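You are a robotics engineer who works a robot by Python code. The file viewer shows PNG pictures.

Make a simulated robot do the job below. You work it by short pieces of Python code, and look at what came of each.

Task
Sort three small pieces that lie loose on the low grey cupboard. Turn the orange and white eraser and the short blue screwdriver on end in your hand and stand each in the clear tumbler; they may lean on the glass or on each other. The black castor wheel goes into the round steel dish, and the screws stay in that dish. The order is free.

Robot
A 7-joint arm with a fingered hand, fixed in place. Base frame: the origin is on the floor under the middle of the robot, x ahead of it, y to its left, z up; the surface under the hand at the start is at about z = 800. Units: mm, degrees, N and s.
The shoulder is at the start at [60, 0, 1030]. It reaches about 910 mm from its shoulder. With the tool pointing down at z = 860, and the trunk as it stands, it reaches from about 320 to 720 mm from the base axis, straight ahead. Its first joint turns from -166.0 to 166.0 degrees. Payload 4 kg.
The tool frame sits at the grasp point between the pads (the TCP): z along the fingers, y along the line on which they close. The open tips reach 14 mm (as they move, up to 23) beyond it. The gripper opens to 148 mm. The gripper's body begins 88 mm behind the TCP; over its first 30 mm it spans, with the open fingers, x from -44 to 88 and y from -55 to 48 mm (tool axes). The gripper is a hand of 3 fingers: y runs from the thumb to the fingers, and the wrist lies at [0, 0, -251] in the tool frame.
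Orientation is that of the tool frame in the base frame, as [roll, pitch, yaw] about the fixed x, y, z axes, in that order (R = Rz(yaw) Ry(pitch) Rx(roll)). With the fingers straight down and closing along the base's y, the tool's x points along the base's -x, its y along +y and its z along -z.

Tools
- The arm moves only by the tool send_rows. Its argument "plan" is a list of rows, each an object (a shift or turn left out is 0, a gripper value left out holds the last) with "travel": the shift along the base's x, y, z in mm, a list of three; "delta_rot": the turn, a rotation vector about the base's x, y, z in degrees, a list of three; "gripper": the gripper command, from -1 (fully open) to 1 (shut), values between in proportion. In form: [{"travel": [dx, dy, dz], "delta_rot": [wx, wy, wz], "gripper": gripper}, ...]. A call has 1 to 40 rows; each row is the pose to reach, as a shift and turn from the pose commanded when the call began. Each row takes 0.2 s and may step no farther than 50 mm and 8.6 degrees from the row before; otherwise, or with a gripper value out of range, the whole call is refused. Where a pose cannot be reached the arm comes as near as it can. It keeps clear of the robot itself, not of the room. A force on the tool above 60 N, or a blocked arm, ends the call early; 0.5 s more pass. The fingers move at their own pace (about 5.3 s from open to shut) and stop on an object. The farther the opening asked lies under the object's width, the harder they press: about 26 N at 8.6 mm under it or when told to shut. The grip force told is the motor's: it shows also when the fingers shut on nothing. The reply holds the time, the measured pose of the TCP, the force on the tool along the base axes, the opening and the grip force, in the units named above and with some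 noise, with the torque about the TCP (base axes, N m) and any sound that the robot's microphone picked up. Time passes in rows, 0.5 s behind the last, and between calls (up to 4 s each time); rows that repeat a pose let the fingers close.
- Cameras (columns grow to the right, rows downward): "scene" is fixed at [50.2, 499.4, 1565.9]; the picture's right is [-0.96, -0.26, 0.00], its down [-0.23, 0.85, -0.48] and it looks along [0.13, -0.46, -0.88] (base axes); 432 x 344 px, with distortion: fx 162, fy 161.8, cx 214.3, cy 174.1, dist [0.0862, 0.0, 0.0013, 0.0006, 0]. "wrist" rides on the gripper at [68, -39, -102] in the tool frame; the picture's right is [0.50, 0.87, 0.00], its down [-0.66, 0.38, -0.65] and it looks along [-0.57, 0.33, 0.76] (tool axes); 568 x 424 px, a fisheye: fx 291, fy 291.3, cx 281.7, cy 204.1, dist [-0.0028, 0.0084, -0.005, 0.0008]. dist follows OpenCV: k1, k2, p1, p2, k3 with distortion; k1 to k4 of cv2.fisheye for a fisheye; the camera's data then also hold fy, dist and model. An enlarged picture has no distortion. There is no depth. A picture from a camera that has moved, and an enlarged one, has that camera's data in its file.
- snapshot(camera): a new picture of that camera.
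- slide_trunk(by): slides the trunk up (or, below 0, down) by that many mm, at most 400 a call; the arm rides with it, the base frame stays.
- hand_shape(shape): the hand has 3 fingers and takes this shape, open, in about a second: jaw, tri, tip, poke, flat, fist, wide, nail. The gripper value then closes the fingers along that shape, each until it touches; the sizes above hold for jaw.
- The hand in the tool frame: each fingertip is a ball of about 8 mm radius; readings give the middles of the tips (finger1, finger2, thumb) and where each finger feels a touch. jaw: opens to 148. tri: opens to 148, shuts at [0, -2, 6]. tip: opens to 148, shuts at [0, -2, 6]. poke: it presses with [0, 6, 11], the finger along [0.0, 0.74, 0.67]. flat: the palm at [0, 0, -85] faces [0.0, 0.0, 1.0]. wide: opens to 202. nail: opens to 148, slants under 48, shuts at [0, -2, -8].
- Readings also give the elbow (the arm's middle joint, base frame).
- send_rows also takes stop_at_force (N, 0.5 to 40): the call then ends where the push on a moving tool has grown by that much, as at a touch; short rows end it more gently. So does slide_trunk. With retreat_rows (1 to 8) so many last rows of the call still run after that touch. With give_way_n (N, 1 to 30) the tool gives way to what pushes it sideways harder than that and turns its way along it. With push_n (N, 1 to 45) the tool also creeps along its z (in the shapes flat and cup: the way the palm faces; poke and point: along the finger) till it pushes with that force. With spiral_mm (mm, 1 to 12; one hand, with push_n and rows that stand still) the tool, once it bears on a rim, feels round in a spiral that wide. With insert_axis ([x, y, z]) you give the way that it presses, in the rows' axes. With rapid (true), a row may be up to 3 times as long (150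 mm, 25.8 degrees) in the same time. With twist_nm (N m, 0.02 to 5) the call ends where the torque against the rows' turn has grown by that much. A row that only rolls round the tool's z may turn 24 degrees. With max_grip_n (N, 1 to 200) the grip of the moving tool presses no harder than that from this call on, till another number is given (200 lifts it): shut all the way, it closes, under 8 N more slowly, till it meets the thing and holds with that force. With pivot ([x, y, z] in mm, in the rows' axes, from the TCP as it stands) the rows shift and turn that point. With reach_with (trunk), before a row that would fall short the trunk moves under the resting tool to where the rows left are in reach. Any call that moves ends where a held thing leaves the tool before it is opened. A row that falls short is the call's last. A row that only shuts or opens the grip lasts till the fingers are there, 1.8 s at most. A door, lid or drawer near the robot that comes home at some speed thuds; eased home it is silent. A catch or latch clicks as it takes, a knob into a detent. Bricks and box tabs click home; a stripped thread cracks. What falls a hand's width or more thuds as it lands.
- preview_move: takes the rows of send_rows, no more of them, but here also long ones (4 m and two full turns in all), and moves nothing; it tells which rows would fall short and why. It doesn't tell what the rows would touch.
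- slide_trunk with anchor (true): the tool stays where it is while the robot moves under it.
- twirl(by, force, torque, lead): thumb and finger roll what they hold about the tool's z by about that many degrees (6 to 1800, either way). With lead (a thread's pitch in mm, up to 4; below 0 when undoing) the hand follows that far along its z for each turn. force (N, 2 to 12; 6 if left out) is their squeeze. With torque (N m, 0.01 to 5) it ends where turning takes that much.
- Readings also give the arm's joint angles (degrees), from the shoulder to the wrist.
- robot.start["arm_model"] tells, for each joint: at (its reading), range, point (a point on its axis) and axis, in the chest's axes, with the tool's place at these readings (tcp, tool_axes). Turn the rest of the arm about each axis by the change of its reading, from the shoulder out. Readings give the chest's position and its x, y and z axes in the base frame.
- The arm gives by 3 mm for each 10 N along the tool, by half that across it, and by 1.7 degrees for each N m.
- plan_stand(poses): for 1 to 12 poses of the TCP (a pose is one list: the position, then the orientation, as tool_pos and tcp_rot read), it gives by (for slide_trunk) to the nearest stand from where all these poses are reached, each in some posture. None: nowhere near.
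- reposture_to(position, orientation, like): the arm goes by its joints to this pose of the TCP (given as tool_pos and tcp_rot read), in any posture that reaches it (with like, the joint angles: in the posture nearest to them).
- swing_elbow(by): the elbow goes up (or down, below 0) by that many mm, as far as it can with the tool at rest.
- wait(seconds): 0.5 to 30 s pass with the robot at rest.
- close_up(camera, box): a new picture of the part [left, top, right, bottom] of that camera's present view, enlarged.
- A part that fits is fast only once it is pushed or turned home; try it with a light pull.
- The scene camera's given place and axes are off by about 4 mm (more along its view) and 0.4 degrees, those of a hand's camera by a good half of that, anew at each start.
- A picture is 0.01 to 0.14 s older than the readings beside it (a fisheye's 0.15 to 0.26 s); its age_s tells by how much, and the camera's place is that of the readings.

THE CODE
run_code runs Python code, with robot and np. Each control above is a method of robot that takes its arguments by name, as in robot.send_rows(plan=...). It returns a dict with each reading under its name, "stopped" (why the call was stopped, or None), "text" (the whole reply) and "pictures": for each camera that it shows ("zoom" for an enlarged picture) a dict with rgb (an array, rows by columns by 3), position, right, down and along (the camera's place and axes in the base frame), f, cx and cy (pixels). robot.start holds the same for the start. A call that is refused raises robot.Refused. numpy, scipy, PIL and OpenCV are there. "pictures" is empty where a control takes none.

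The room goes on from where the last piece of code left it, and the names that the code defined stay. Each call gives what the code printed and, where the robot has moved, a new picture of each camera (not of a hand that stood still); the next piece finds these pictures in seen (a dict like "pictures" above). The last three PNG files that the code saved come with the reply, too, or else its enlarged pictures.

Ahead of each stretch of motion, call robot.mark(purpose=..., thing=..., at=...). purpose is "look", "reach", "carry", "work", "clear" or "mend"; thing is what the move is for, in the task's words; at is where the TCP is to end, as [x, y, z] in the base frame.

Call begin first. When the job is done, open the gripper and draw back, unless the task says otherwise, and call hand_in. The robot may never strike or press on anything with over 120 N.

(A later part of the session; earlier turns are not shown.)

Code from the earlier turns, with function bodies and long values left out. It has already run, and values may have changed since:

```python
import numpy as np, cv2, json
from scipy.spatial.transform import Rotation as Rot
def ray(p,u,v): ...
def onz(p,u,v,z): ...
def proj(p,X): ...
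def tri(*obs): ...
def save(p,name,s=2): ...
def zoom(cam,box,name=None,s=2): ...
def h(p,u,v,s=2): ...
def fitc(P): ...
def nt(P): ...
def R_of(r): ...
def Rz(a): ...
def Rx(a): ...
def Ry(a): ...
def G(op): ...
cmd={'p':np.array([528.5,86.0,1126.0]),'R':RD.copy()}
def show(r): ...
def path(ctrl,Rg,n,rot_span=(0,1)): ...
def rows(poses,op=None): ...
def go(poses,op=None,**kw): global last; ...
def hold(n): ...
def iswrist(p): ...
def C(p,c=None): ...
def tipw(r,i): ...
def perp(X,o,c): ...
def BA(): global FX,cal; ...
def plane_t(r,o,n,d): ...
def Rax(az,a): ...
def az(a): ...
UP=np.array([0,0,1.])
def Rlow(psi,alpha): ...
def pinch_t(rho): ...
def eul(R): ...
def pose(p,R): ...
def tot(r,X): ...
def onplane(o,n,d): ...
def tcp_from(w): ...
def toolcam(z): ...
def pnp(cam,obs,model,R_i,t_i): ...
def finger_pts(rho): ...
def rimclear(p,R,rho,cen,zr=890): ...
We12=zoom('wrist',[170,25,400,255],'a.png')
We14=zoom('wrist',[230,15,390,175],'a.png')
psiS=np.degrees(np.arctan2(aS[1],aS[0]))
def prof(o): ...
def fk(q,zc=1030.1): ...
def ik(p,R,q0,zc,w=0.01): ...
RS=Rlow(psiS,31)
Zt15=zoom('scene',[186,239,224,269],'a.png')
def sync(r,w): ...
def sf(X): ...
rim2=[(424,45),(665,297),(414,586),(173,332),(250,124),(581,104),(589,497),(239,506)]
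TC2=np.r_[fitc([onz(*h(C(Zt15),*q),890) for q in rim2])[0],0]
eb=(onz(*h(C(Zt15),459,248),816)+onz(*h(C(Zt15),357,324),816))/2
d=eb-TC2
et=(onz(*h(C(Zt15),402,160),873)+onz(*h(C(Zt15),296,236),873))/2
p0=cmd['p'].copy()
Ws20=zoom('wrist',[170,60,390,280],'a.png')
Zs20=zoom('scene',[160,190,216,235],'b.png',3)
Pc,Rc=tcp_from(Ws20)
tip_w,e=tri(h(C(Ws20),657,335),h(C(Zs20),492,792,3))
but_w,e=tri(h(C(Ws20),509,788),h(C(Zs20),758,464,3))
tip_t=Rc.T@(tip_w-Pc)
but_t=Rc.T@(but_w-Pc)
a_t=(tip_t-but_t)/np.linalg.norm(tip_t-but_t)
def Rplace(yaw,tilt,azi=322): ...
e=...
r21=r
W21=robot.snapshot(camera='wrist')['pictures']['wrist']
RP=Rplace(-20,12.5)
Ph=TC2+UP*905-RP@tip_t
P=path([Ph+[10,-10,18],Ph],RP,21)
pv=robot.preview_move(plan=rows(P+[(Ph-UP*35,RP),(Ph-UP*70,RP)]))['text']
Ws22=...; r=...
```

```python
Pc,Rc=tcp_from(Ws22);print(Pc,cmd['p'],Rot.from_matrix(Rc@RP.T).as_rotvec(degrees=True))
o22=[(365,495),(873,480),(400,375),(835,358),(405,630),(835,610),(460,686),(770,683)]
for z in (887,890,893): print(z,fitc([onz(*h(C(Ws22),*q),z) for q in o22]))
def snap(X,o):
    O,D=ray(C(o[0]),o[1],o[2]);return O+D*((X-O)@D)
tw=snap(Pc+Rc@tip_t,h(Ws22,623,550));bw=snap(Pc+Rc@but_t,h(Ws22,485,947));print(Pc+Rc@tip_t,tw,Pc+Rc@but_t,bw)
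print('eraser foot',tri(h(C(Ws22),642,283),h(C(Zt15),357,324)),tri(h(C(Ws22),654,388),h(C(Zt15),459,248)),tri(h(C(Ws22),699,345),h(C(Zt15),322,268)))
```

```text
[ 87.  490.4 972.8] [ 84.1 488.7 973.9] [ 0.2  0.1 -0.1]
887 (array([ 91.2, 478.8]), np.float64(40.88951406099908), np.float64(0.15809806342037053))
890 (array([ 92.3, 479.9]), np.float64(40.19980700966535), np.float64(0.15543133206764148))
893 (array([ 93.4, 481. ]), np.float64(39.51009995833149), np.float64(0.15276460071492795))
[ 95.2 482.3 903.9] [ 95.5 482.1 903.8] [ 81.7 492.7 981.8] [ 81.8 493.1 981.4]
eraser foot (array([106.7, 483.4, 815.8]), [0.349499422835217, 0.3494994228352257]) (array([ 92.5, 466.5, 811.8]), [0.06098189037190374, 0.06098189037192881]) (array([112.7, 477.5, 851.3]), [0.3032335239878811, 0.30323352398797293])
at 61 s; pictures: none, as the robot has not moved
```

```python
RP2=Rplace(-16,12.5)
p1=cmd['p']+RP@tip_t-RP2@tip_t-az(52)*2.6
r=go(path([p1-UP*25,p1-UP*55],RP2,9),stop_at_force=2.5);r23=r
Ws23=zoom('wrist',[165,20,415,270],'a.png')
```

```text
clock: 64.1
tool_pos: [81.8, 485.9, 918.6]
tcp_rot: [177.0, 5.3, 12.4]
ft_force: [0.4, 0.8, 0.1]
moment: [0.0, -0.02, 0.0]
opening: 26.3
grip_force: 4.9
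shape: jaw
fingertips: [[16.1, 8.5, 4.7], [-19.3, 11.6, 5.1], [-0.2, -22.6, 6.1]]
touch: [[10.2, 6.1, 6.9], [-14.9, 7.9, 6.2], [-0.2, -16.3, 7.0]]
joint angles: [-71.5, 27.4, 22.3, 66.2, -5.5, 92.2, 169.2]
elbow: [105.2, 182.8, 1141.5]
joints allow a turn about the tool's z of: [10.0, -360.0]
trunk travel left (down, up): [-295.0, 295.0]
chest position: [-0.0, 0.1, 858.4]
chest axes: [[1.0, 0.0, 0.0], [0.0, 1.0, -0.0002], [0.0, 0.0002, 1.0]]
at 64 s; pictures: scene, wrist, a.png
```

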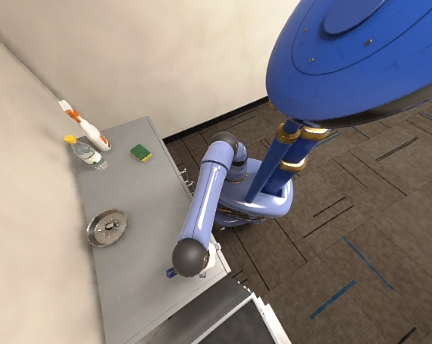

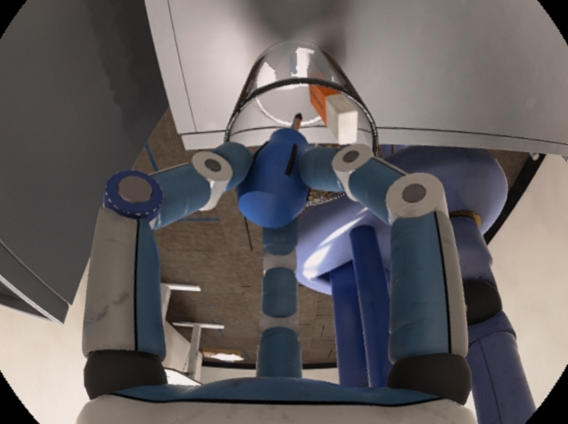

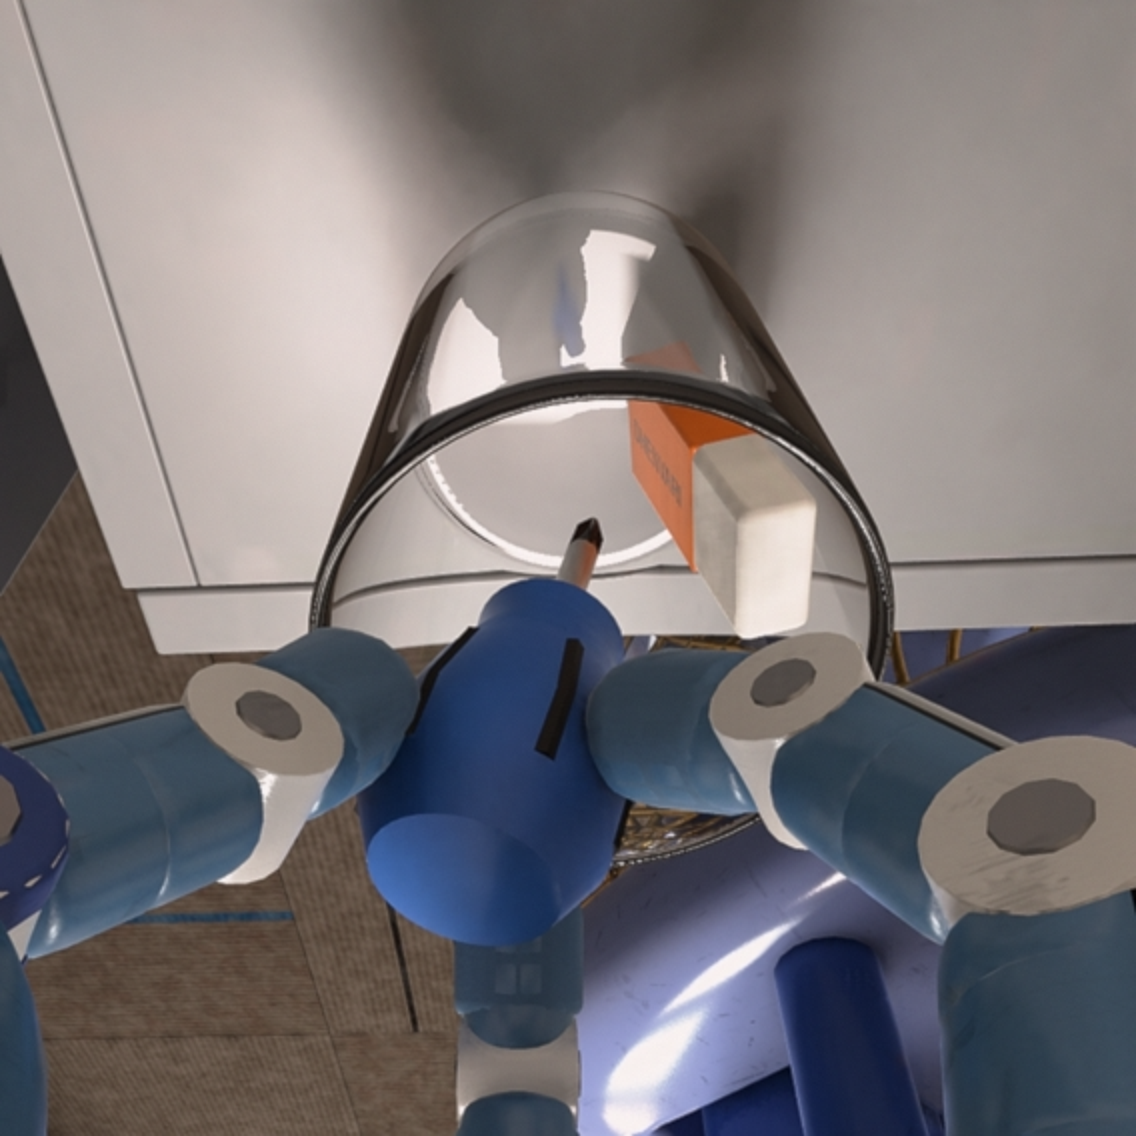

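```python
Pc,Rc=tcp_from(Ws23);print(Pc,cmd['p'])
o23=[(309,625),(325,550),(895,610),(880,535),(882,675),(620,868),(700,850),(755,822)]
tw=snap(Pc+Rc@tip_t,h(Ws23,593,518));print(tw)
for z in (887,890,893):
    c,rr,e=fitc([onz(*h(C(Ws23),*q),z) for q in o23]);c3=np.r_[c,z];d=tw-c3
    print(z,c,round(rr,2),round(e,2),'tip rad',round(d@az(322),1),'lat',round(d@az(52),1),'z',round(d[2],1),[rimclear(Pc-UP*k,Rc,[25,27.5,27.5],c3,z) for k in (8,10,12)])
# same check on the pose where a finger touched before
Pq,Rq=tcp_from(We12)
for z in (887,890,893):
    c,rr,e=fitc([onz(*h(C(We12),*q),z) for q in [(286,680),(325,555),(1032,750),(1010,660),(720,1013),(880,975),(630,1005)]]);print('before',z,c,round(rr,2),rimclear(Pq,Rq,[15,23.2,23.4],np.r_[c,z],z))
```

```text
[ 85.5 487.1 918.6] [ 82.5 486.9 918.9]
[ 94.6 478.4 849.6]
887 [ 91.5 476.6] 40.99 0.29 tip rad 1.4 lat 3.3 z -37.4 [array([17.4, 14.3,  7.4]), array([16. , 12.6,  5.4]), array([14.5, 10.8,  3.4])]
890 [ 93.  478.3] 39.99 0.29 tip rad 1.2 lat 1.1 z -40.4 [array([16.3, 10.8,  4.5]), array([14.9,  9. ,  2.5]), array([13.4,  7.3,  0.5])]
893 [ 94.4 480. ] 38.99 0.28 tip rad 1.1 lat -1.1 z -43.4 [array([15. ,  7.2,  1.6]), array([13.6,  5.4, -0.4]), array([12.1,  3.7, -2.3])]
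before 887 [ 89.6 484.1] 40.25 [7.7 2.5 0.9]
before 890 [ 86.8 483.7] 38.97 [ 7.2 -1.5 -0.9]
before 893 [ 84.  483.3] 37.69 [ 6.5 -5.4 -2.2]
at 64 s; pictures: none, as the robot has not moved
```

```python
p1=cmd['p']-az(52)*0.5-UP*7.5
r=go(path([p1],RP2,3),stop_at_force=1.5)
if not r['stopped']:
    robot.mark(purpose='clear',thing='short blue screwdriver',at=[float(x) for x in p1])
    r=go(hold(3),op=37);r24=r
Ws24=zoom('wrist',[200,25,400,225],'a.png')
```

```text
clock: 65.2
tool_pos: [82.1, 486.1, 912.0]
tcp_rot: [176.9, 5.2, 12.5]
ft_force: [-0.1, -0.5, -1.3]
moment: [0.02, 0.03, 0.01]
opening: 26.3
grip_force: 5.0
shape: jaw
fingertips: [[16.1, 8.5, 4.7], [-19.3, 11.6, 5.1], [-0.2, -22.6, 6.1]]
touch: [[10.1, 5.8, 6.9], [-14.8, 7.8, 5.4], [0.5, -17.0, 5.4]]
joint angles: [-71.3, 27.2, 22.2, 67.9, -5.4, 90.7, 169.2]
elbow: [105.4, 180.0, 1142.2]
joints allow a turn about the tool's z of: [10.0, -360.0]
trunk travel left (down, up): [-295.0, 295.0]
chest position: [-0.0, 0.1, 858.4]
chest axes: [[1.0, 0.0, 0.0], [0.0, 1.0, -0.0002], [0.0, 0.0002, 1.0]]
clock: 66.8
tool_pos: [81.8, 486.0, 912.1]
tcp_rot: [177.0, 5.2, 12.4]
ft_force: [-0.6, -0.5, -0.1]
mean force: [0.1, 0.18, -0.32]
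moment: [0.02, -0.02, 0.0]
opening: 37.1
grip_force: 0.0
shape: jaw
fingertips: [[21.8, 13.0, 5.8], [-22.8, 12.7, 6.7], [-0.6, -26.9, 5.6]]
joint angles: [-71.3, 27.2, 22.3, 67.9, -5.4, 90.7, 169.2]
elbow: [105.4, 180.0, 1142.2]
joints allow a turn about the tool's z of: [10.0, -360.0]
trunk travel left (down, up): [-295.0, 295.0]
chest position: [-0.0, 0.1, 858.4]
chest axes: [[1.0, 0.0, 0.0], [0.0, 1.0, -0.0002], [0.0, 0.0002, 1.0]]
at 67 s; pictures: scene, wrist, a.png
```

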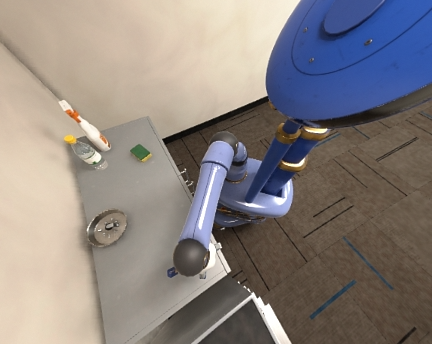

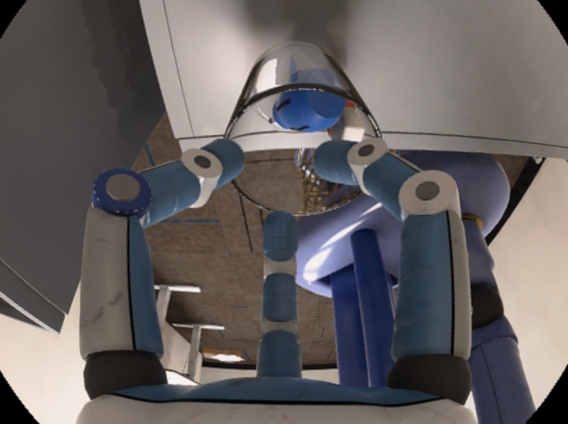

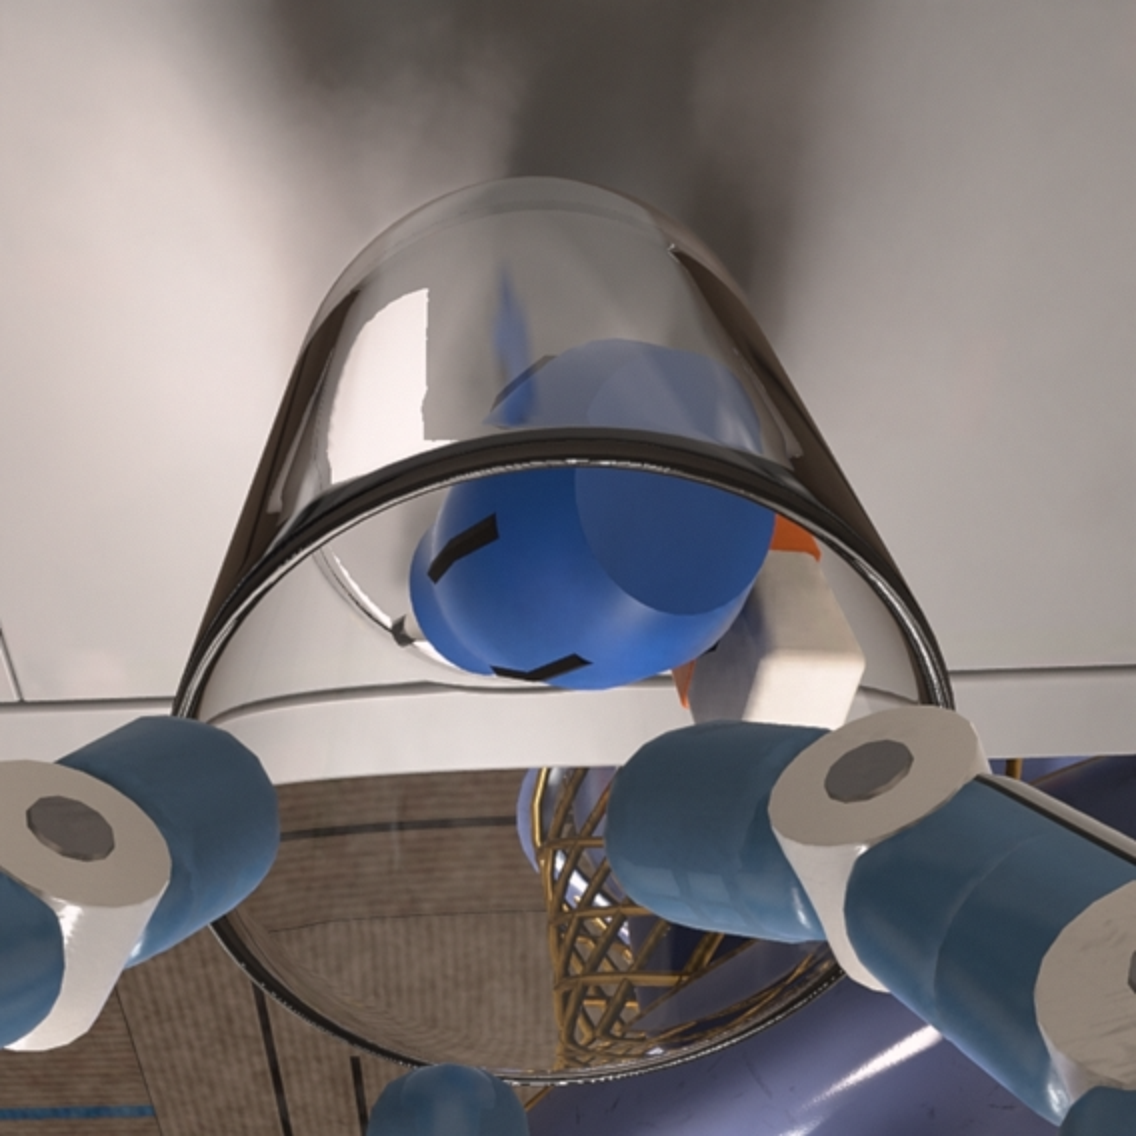

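```python
Ws24b=zoom('wrist',[255,55,375,165],'a.png')
for zf in (806,812,815):
    tp=onz(*h(C(Ws24),402,628),zf)
    O,D=ray(*h(C(Ws24),675,482));b=D@(O-tp);t_=-b-np.sqrt(b*b-((O-tp)@(O-tp)-80**2));bt=O+D*t_
    d=bt-tp;print(zf,tp,np.linalg.norm((tp-TC2)[:2]),bt,np.linalg.norm((bt-TC2)[:2]),'tilt',np.degrees(np.arccos(d[2]/80)),'az',np.degrees(np.arctan2(d[1],d[0])))
```

```text
806 [ 62.1 474.3 806. ] 30.901512518792636 [119.4 484.2 860.9] 27.2747454363132 tilt 46.63042215766137 az 9.785668041542081
812 [ 64.8 476.5 812. ] 27.84397168192775 [121.  487.2 868. ] 29.401512296241506 tilt 45.62080040572936 az 10.829928146841988
815 [ 66.2 477.6 815. ] 26.354906831506582 [121.8 488.7 871.4] 30.54686341834919 tilt 45.12529972901006 az 11.359478183960542
at 67 s; pictures: a.png
```

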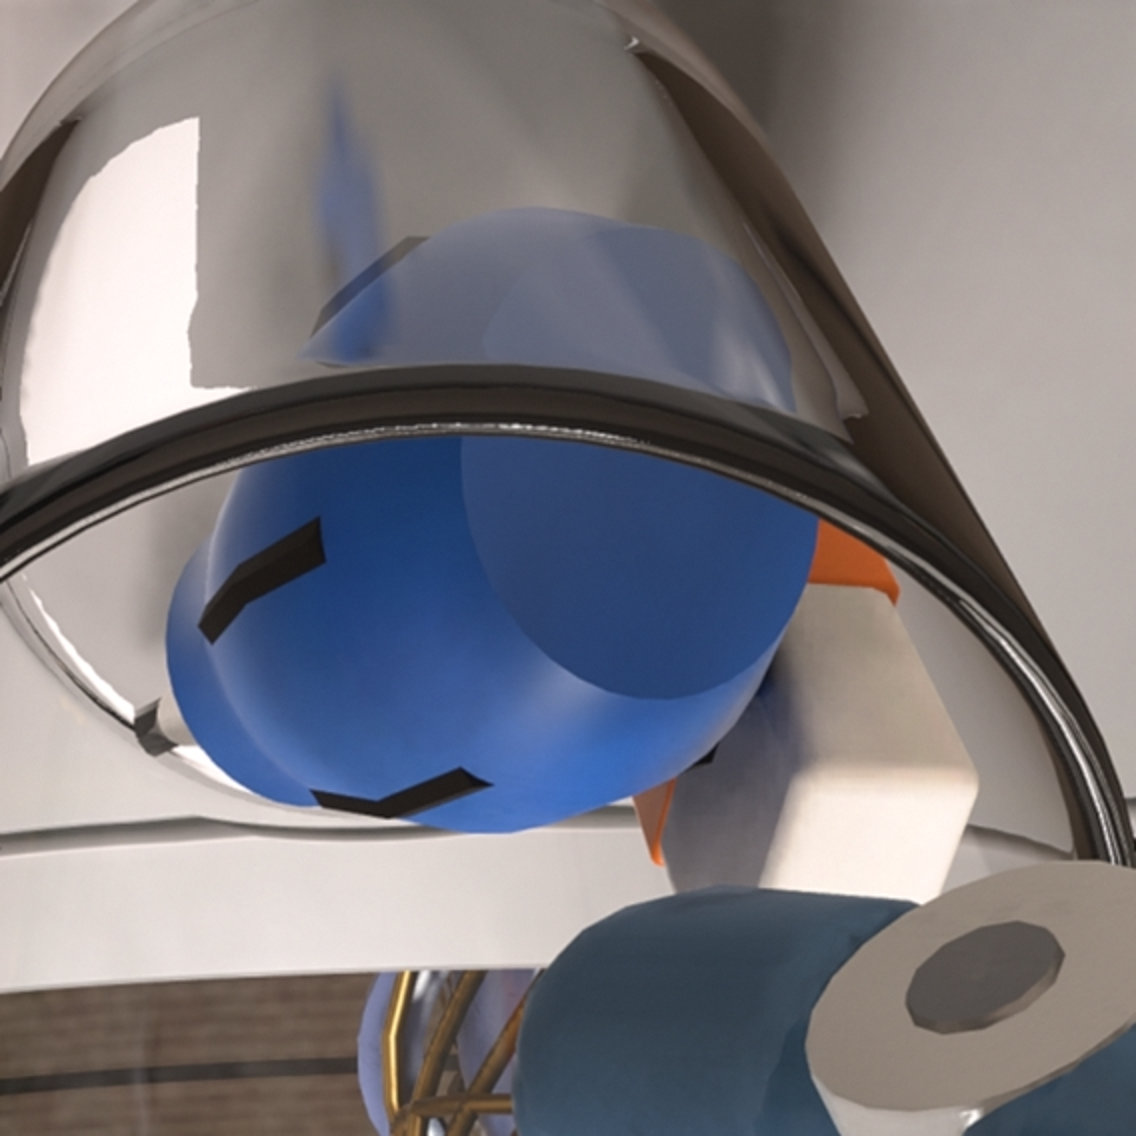

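```python
robot.mark(purpose='clear',thing='clear tumbler',at=[235,420,1005])
p0=cmd['p'].copy()
P=path([p0+UP*85,[235,420,1005]],Rlow(15,88),15,(.25,1))
pv=robot.preview_move(plan=rows(P))['text'];print(pv)
if pv.startswith('every row'):
    r=go(P,op=[37,37,37]+[148]*12);r25=r
    Zt25=zoom('scene',[186,239,224,269],'a.png',3)
    W25=robot.snapshot(camera='wrist')['pictures']['wrist']
    u,v=proj(C(W25),TC2+UP*850)[0];print(u,v)
    Wt25=zoom('wrist',[u-62,v-62,u+62,v+62],'b.png')
    Zall=zoom('scene',[60,90,240,300],'c.png',3)
```

```text
every row is in reach
fingertips at the last pose, as now bent (base frame): [[260.0, 426.0, 1000.0], [228.0, 394.0, 998.0], [216.0, 439.0, 999.0]]
clock: 70.1
tool_pos: [235.1, 419.7, 1003.7]
tcp_rot: [178.9, -1.7, 44.9]
ft_force: [-0.1, 0.4, -0.1]
moment: [0.0, -0.01, 0.0]
opening: 146.7
grip_force: 0.0
shape: jaw
fingertips: [[71.1, 41.3, 5.1], [-71.9, 41.0, 5.9], [0.5, -81.8, 6.2]]
joint angles: [-52.9, 18.1, 22.5, 64.2, -8.8, 97.8, 118.0]
elbow: [129.3, 119.5, 1170.1]
joints allow a turn about the tool's z of: [60.0, -320.0]
trunk travel left (down, up): [-295.0, 295.0]
chest position: [-0.0, 0.0, 858.4]
chest axes: [[1.0, 0.0, 0.0], [0.0, 1.0, -0.0002], [0.0, 0.0002, 1.0]]
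112.62417125963685 83.62476671293135
at 70 s; pictures: scene, wrist, a.png, b.png, c.png
```

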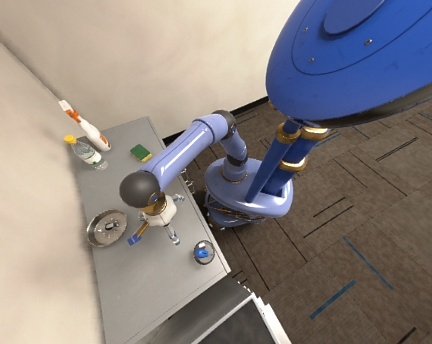

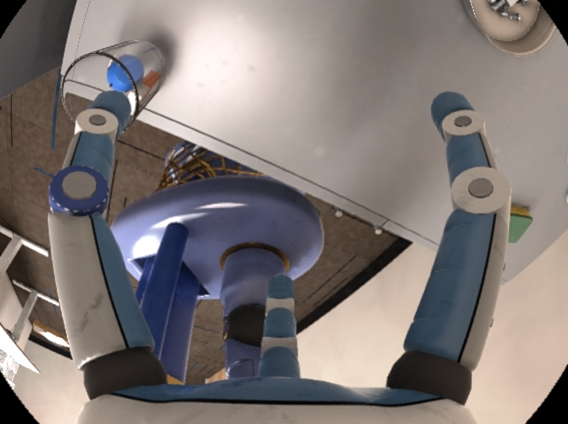

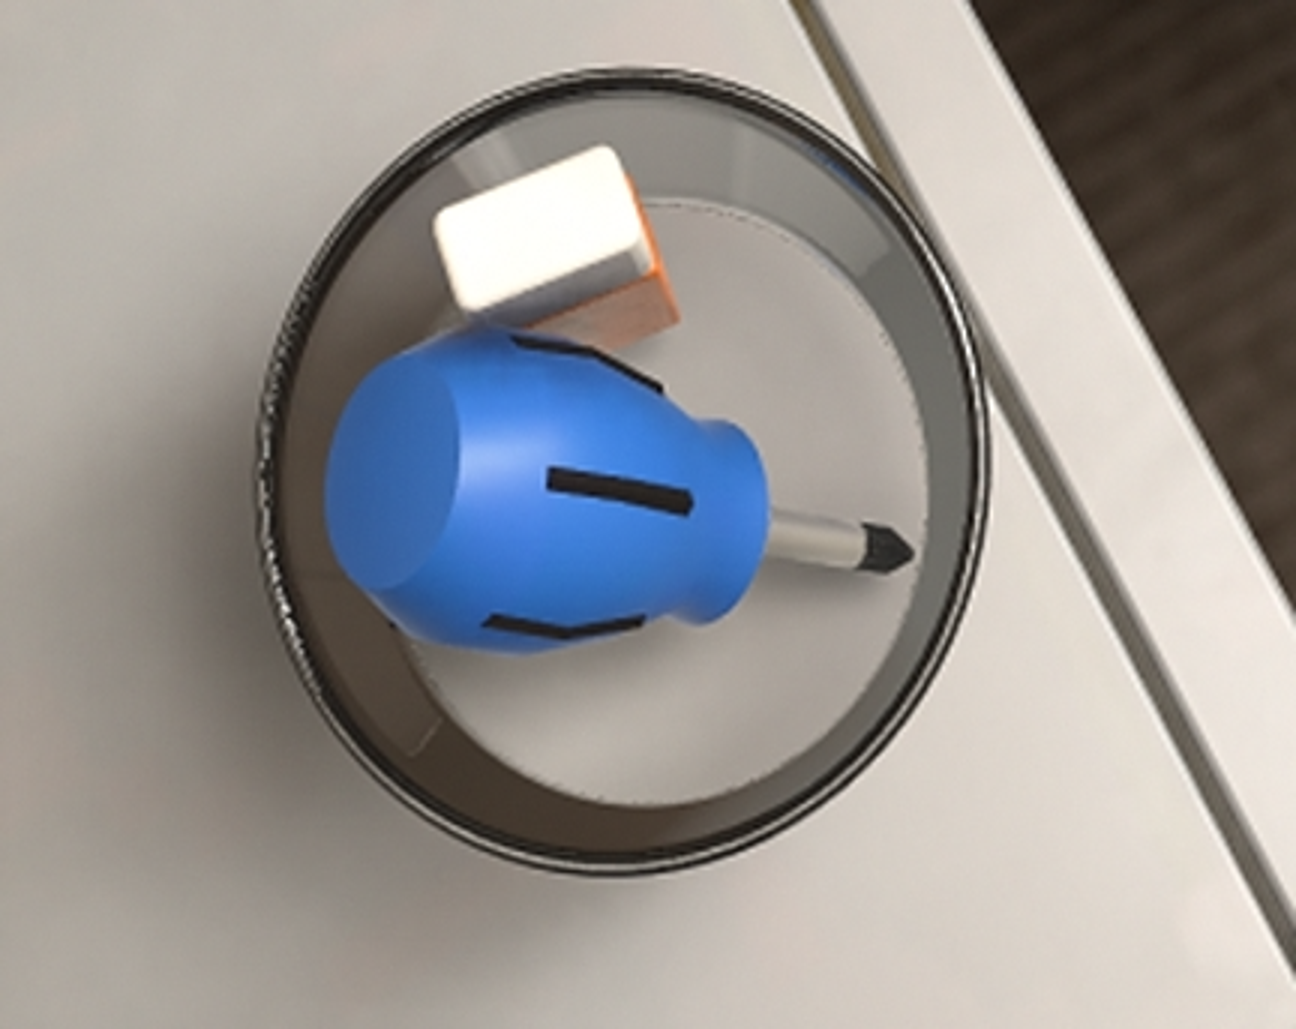

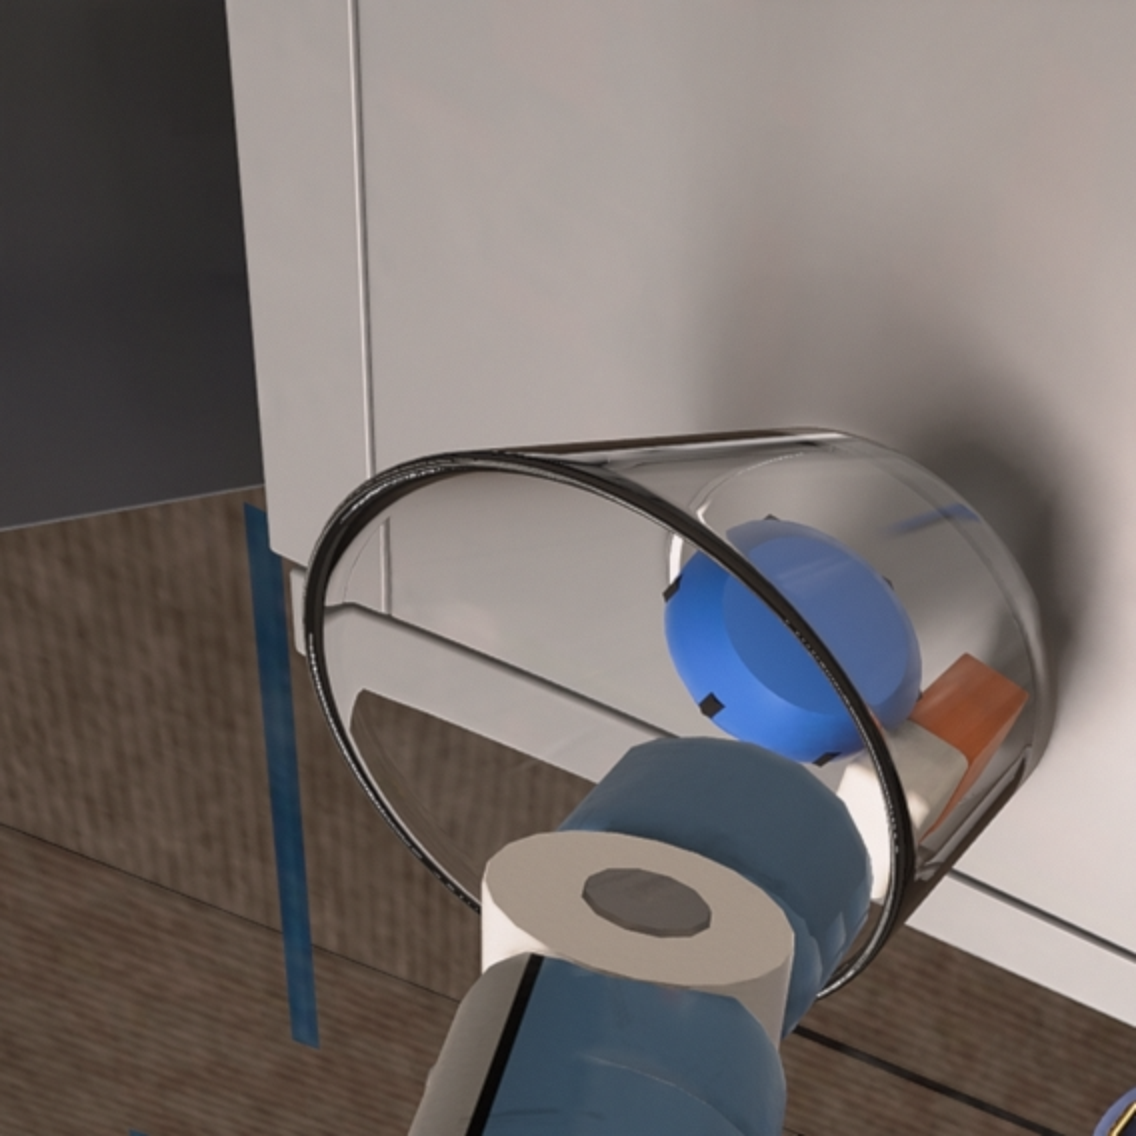

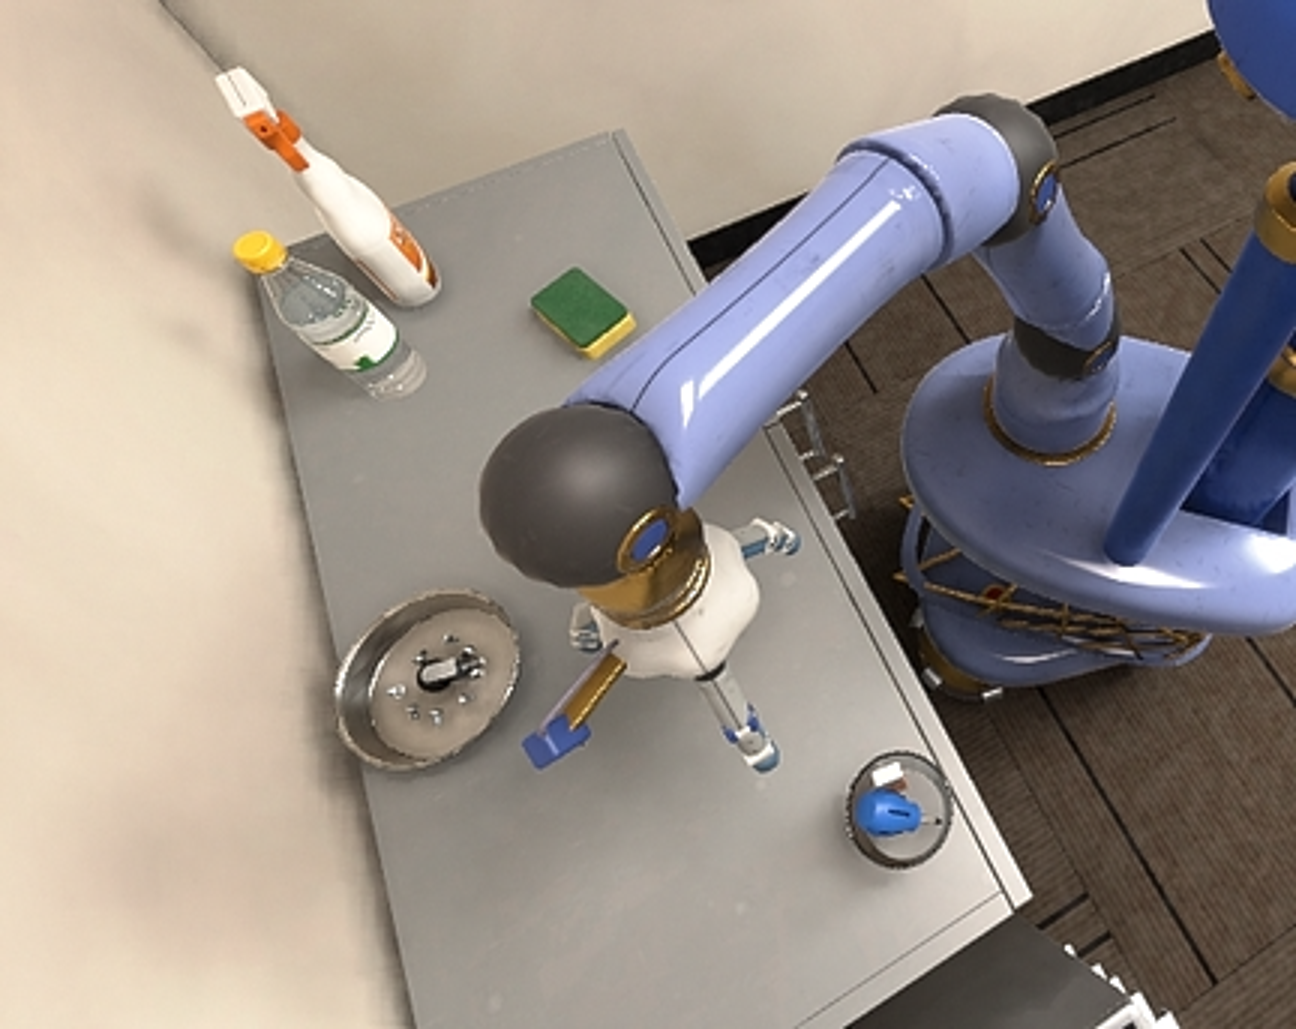

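```python
tp,e=tri(h(C(Zt25),914,554,3),h(C(Ws24),398,632));print('tip',tp,e)
bt,e=tri(h(C(Zt25),392,471,3),h(C(Ws24),675,482),h(C(Wt25),807,624));print('butt',bt,e)
d=bt-tp;print(np.linalg.norm(d),np.degrees(np.arctan2(np.hypot(*d[:2]),d[2])),np.degrees(np.arcsin(np.hypot(*d[:2])/80)))
O,D=ray(*h(C(Wt25),807,624));print('view along axis',np.degrees(np.arccos(-D[2])))
a=onz(*h(C(Zt25),678,320,3),815);b=onz(*h(C(Zt25),648,242,3),873);print('eraser',np.degrees(np.arcsin(np.linalg.norm((a-b)[:2])/59)))
Zd=zoom('scene',[78,200,138,255],'a.png',2)
Zt26=zoom('scene',[186,239,224,269],'b.png',2)
```

```text
tip [ 61.6 477.  809.3] [1.7965154235002398, 1.7965154235001433]
butt [120.1 486.6 863. ] [1.2889457058827491, 1.3493334427504278, 0.943760396323174]
80.00004125602061 47.764412409369946 47.7644449550291
view along axis 29.217721797051837
eraser 4.235654680357497
at 70 s; pictures: a.png, b.png
```

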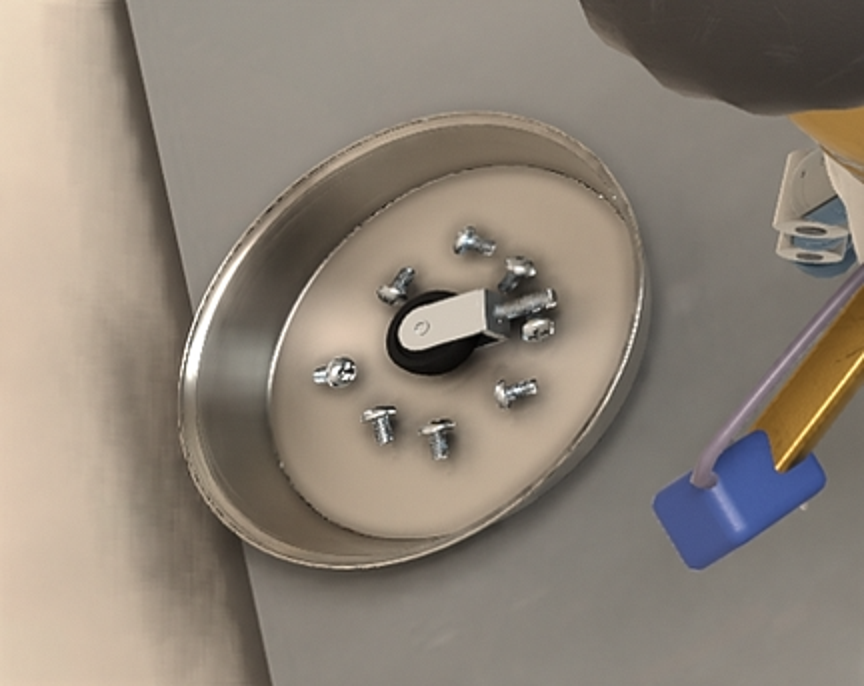

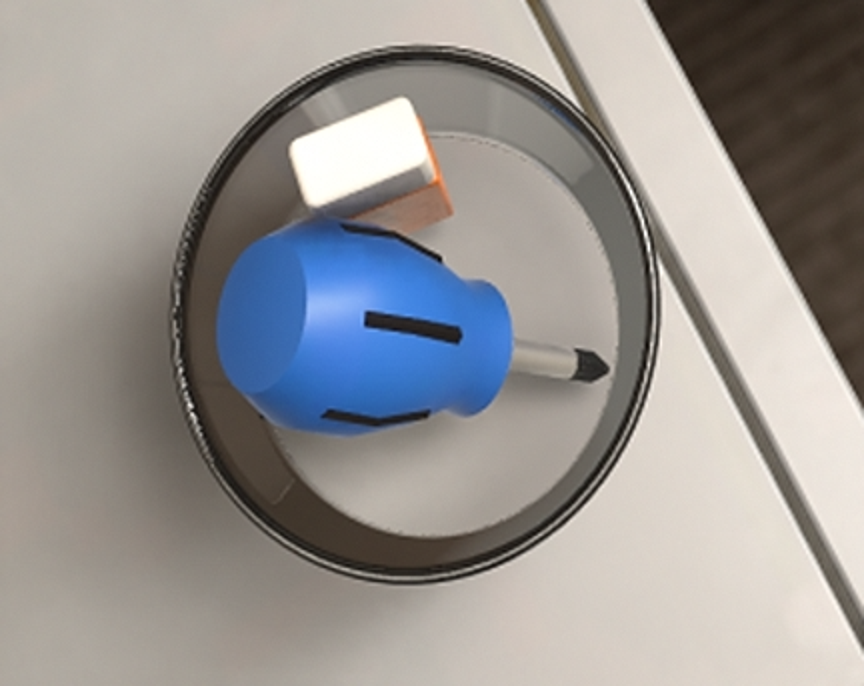

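Request:
hand_in()

```text
Handed in.
```

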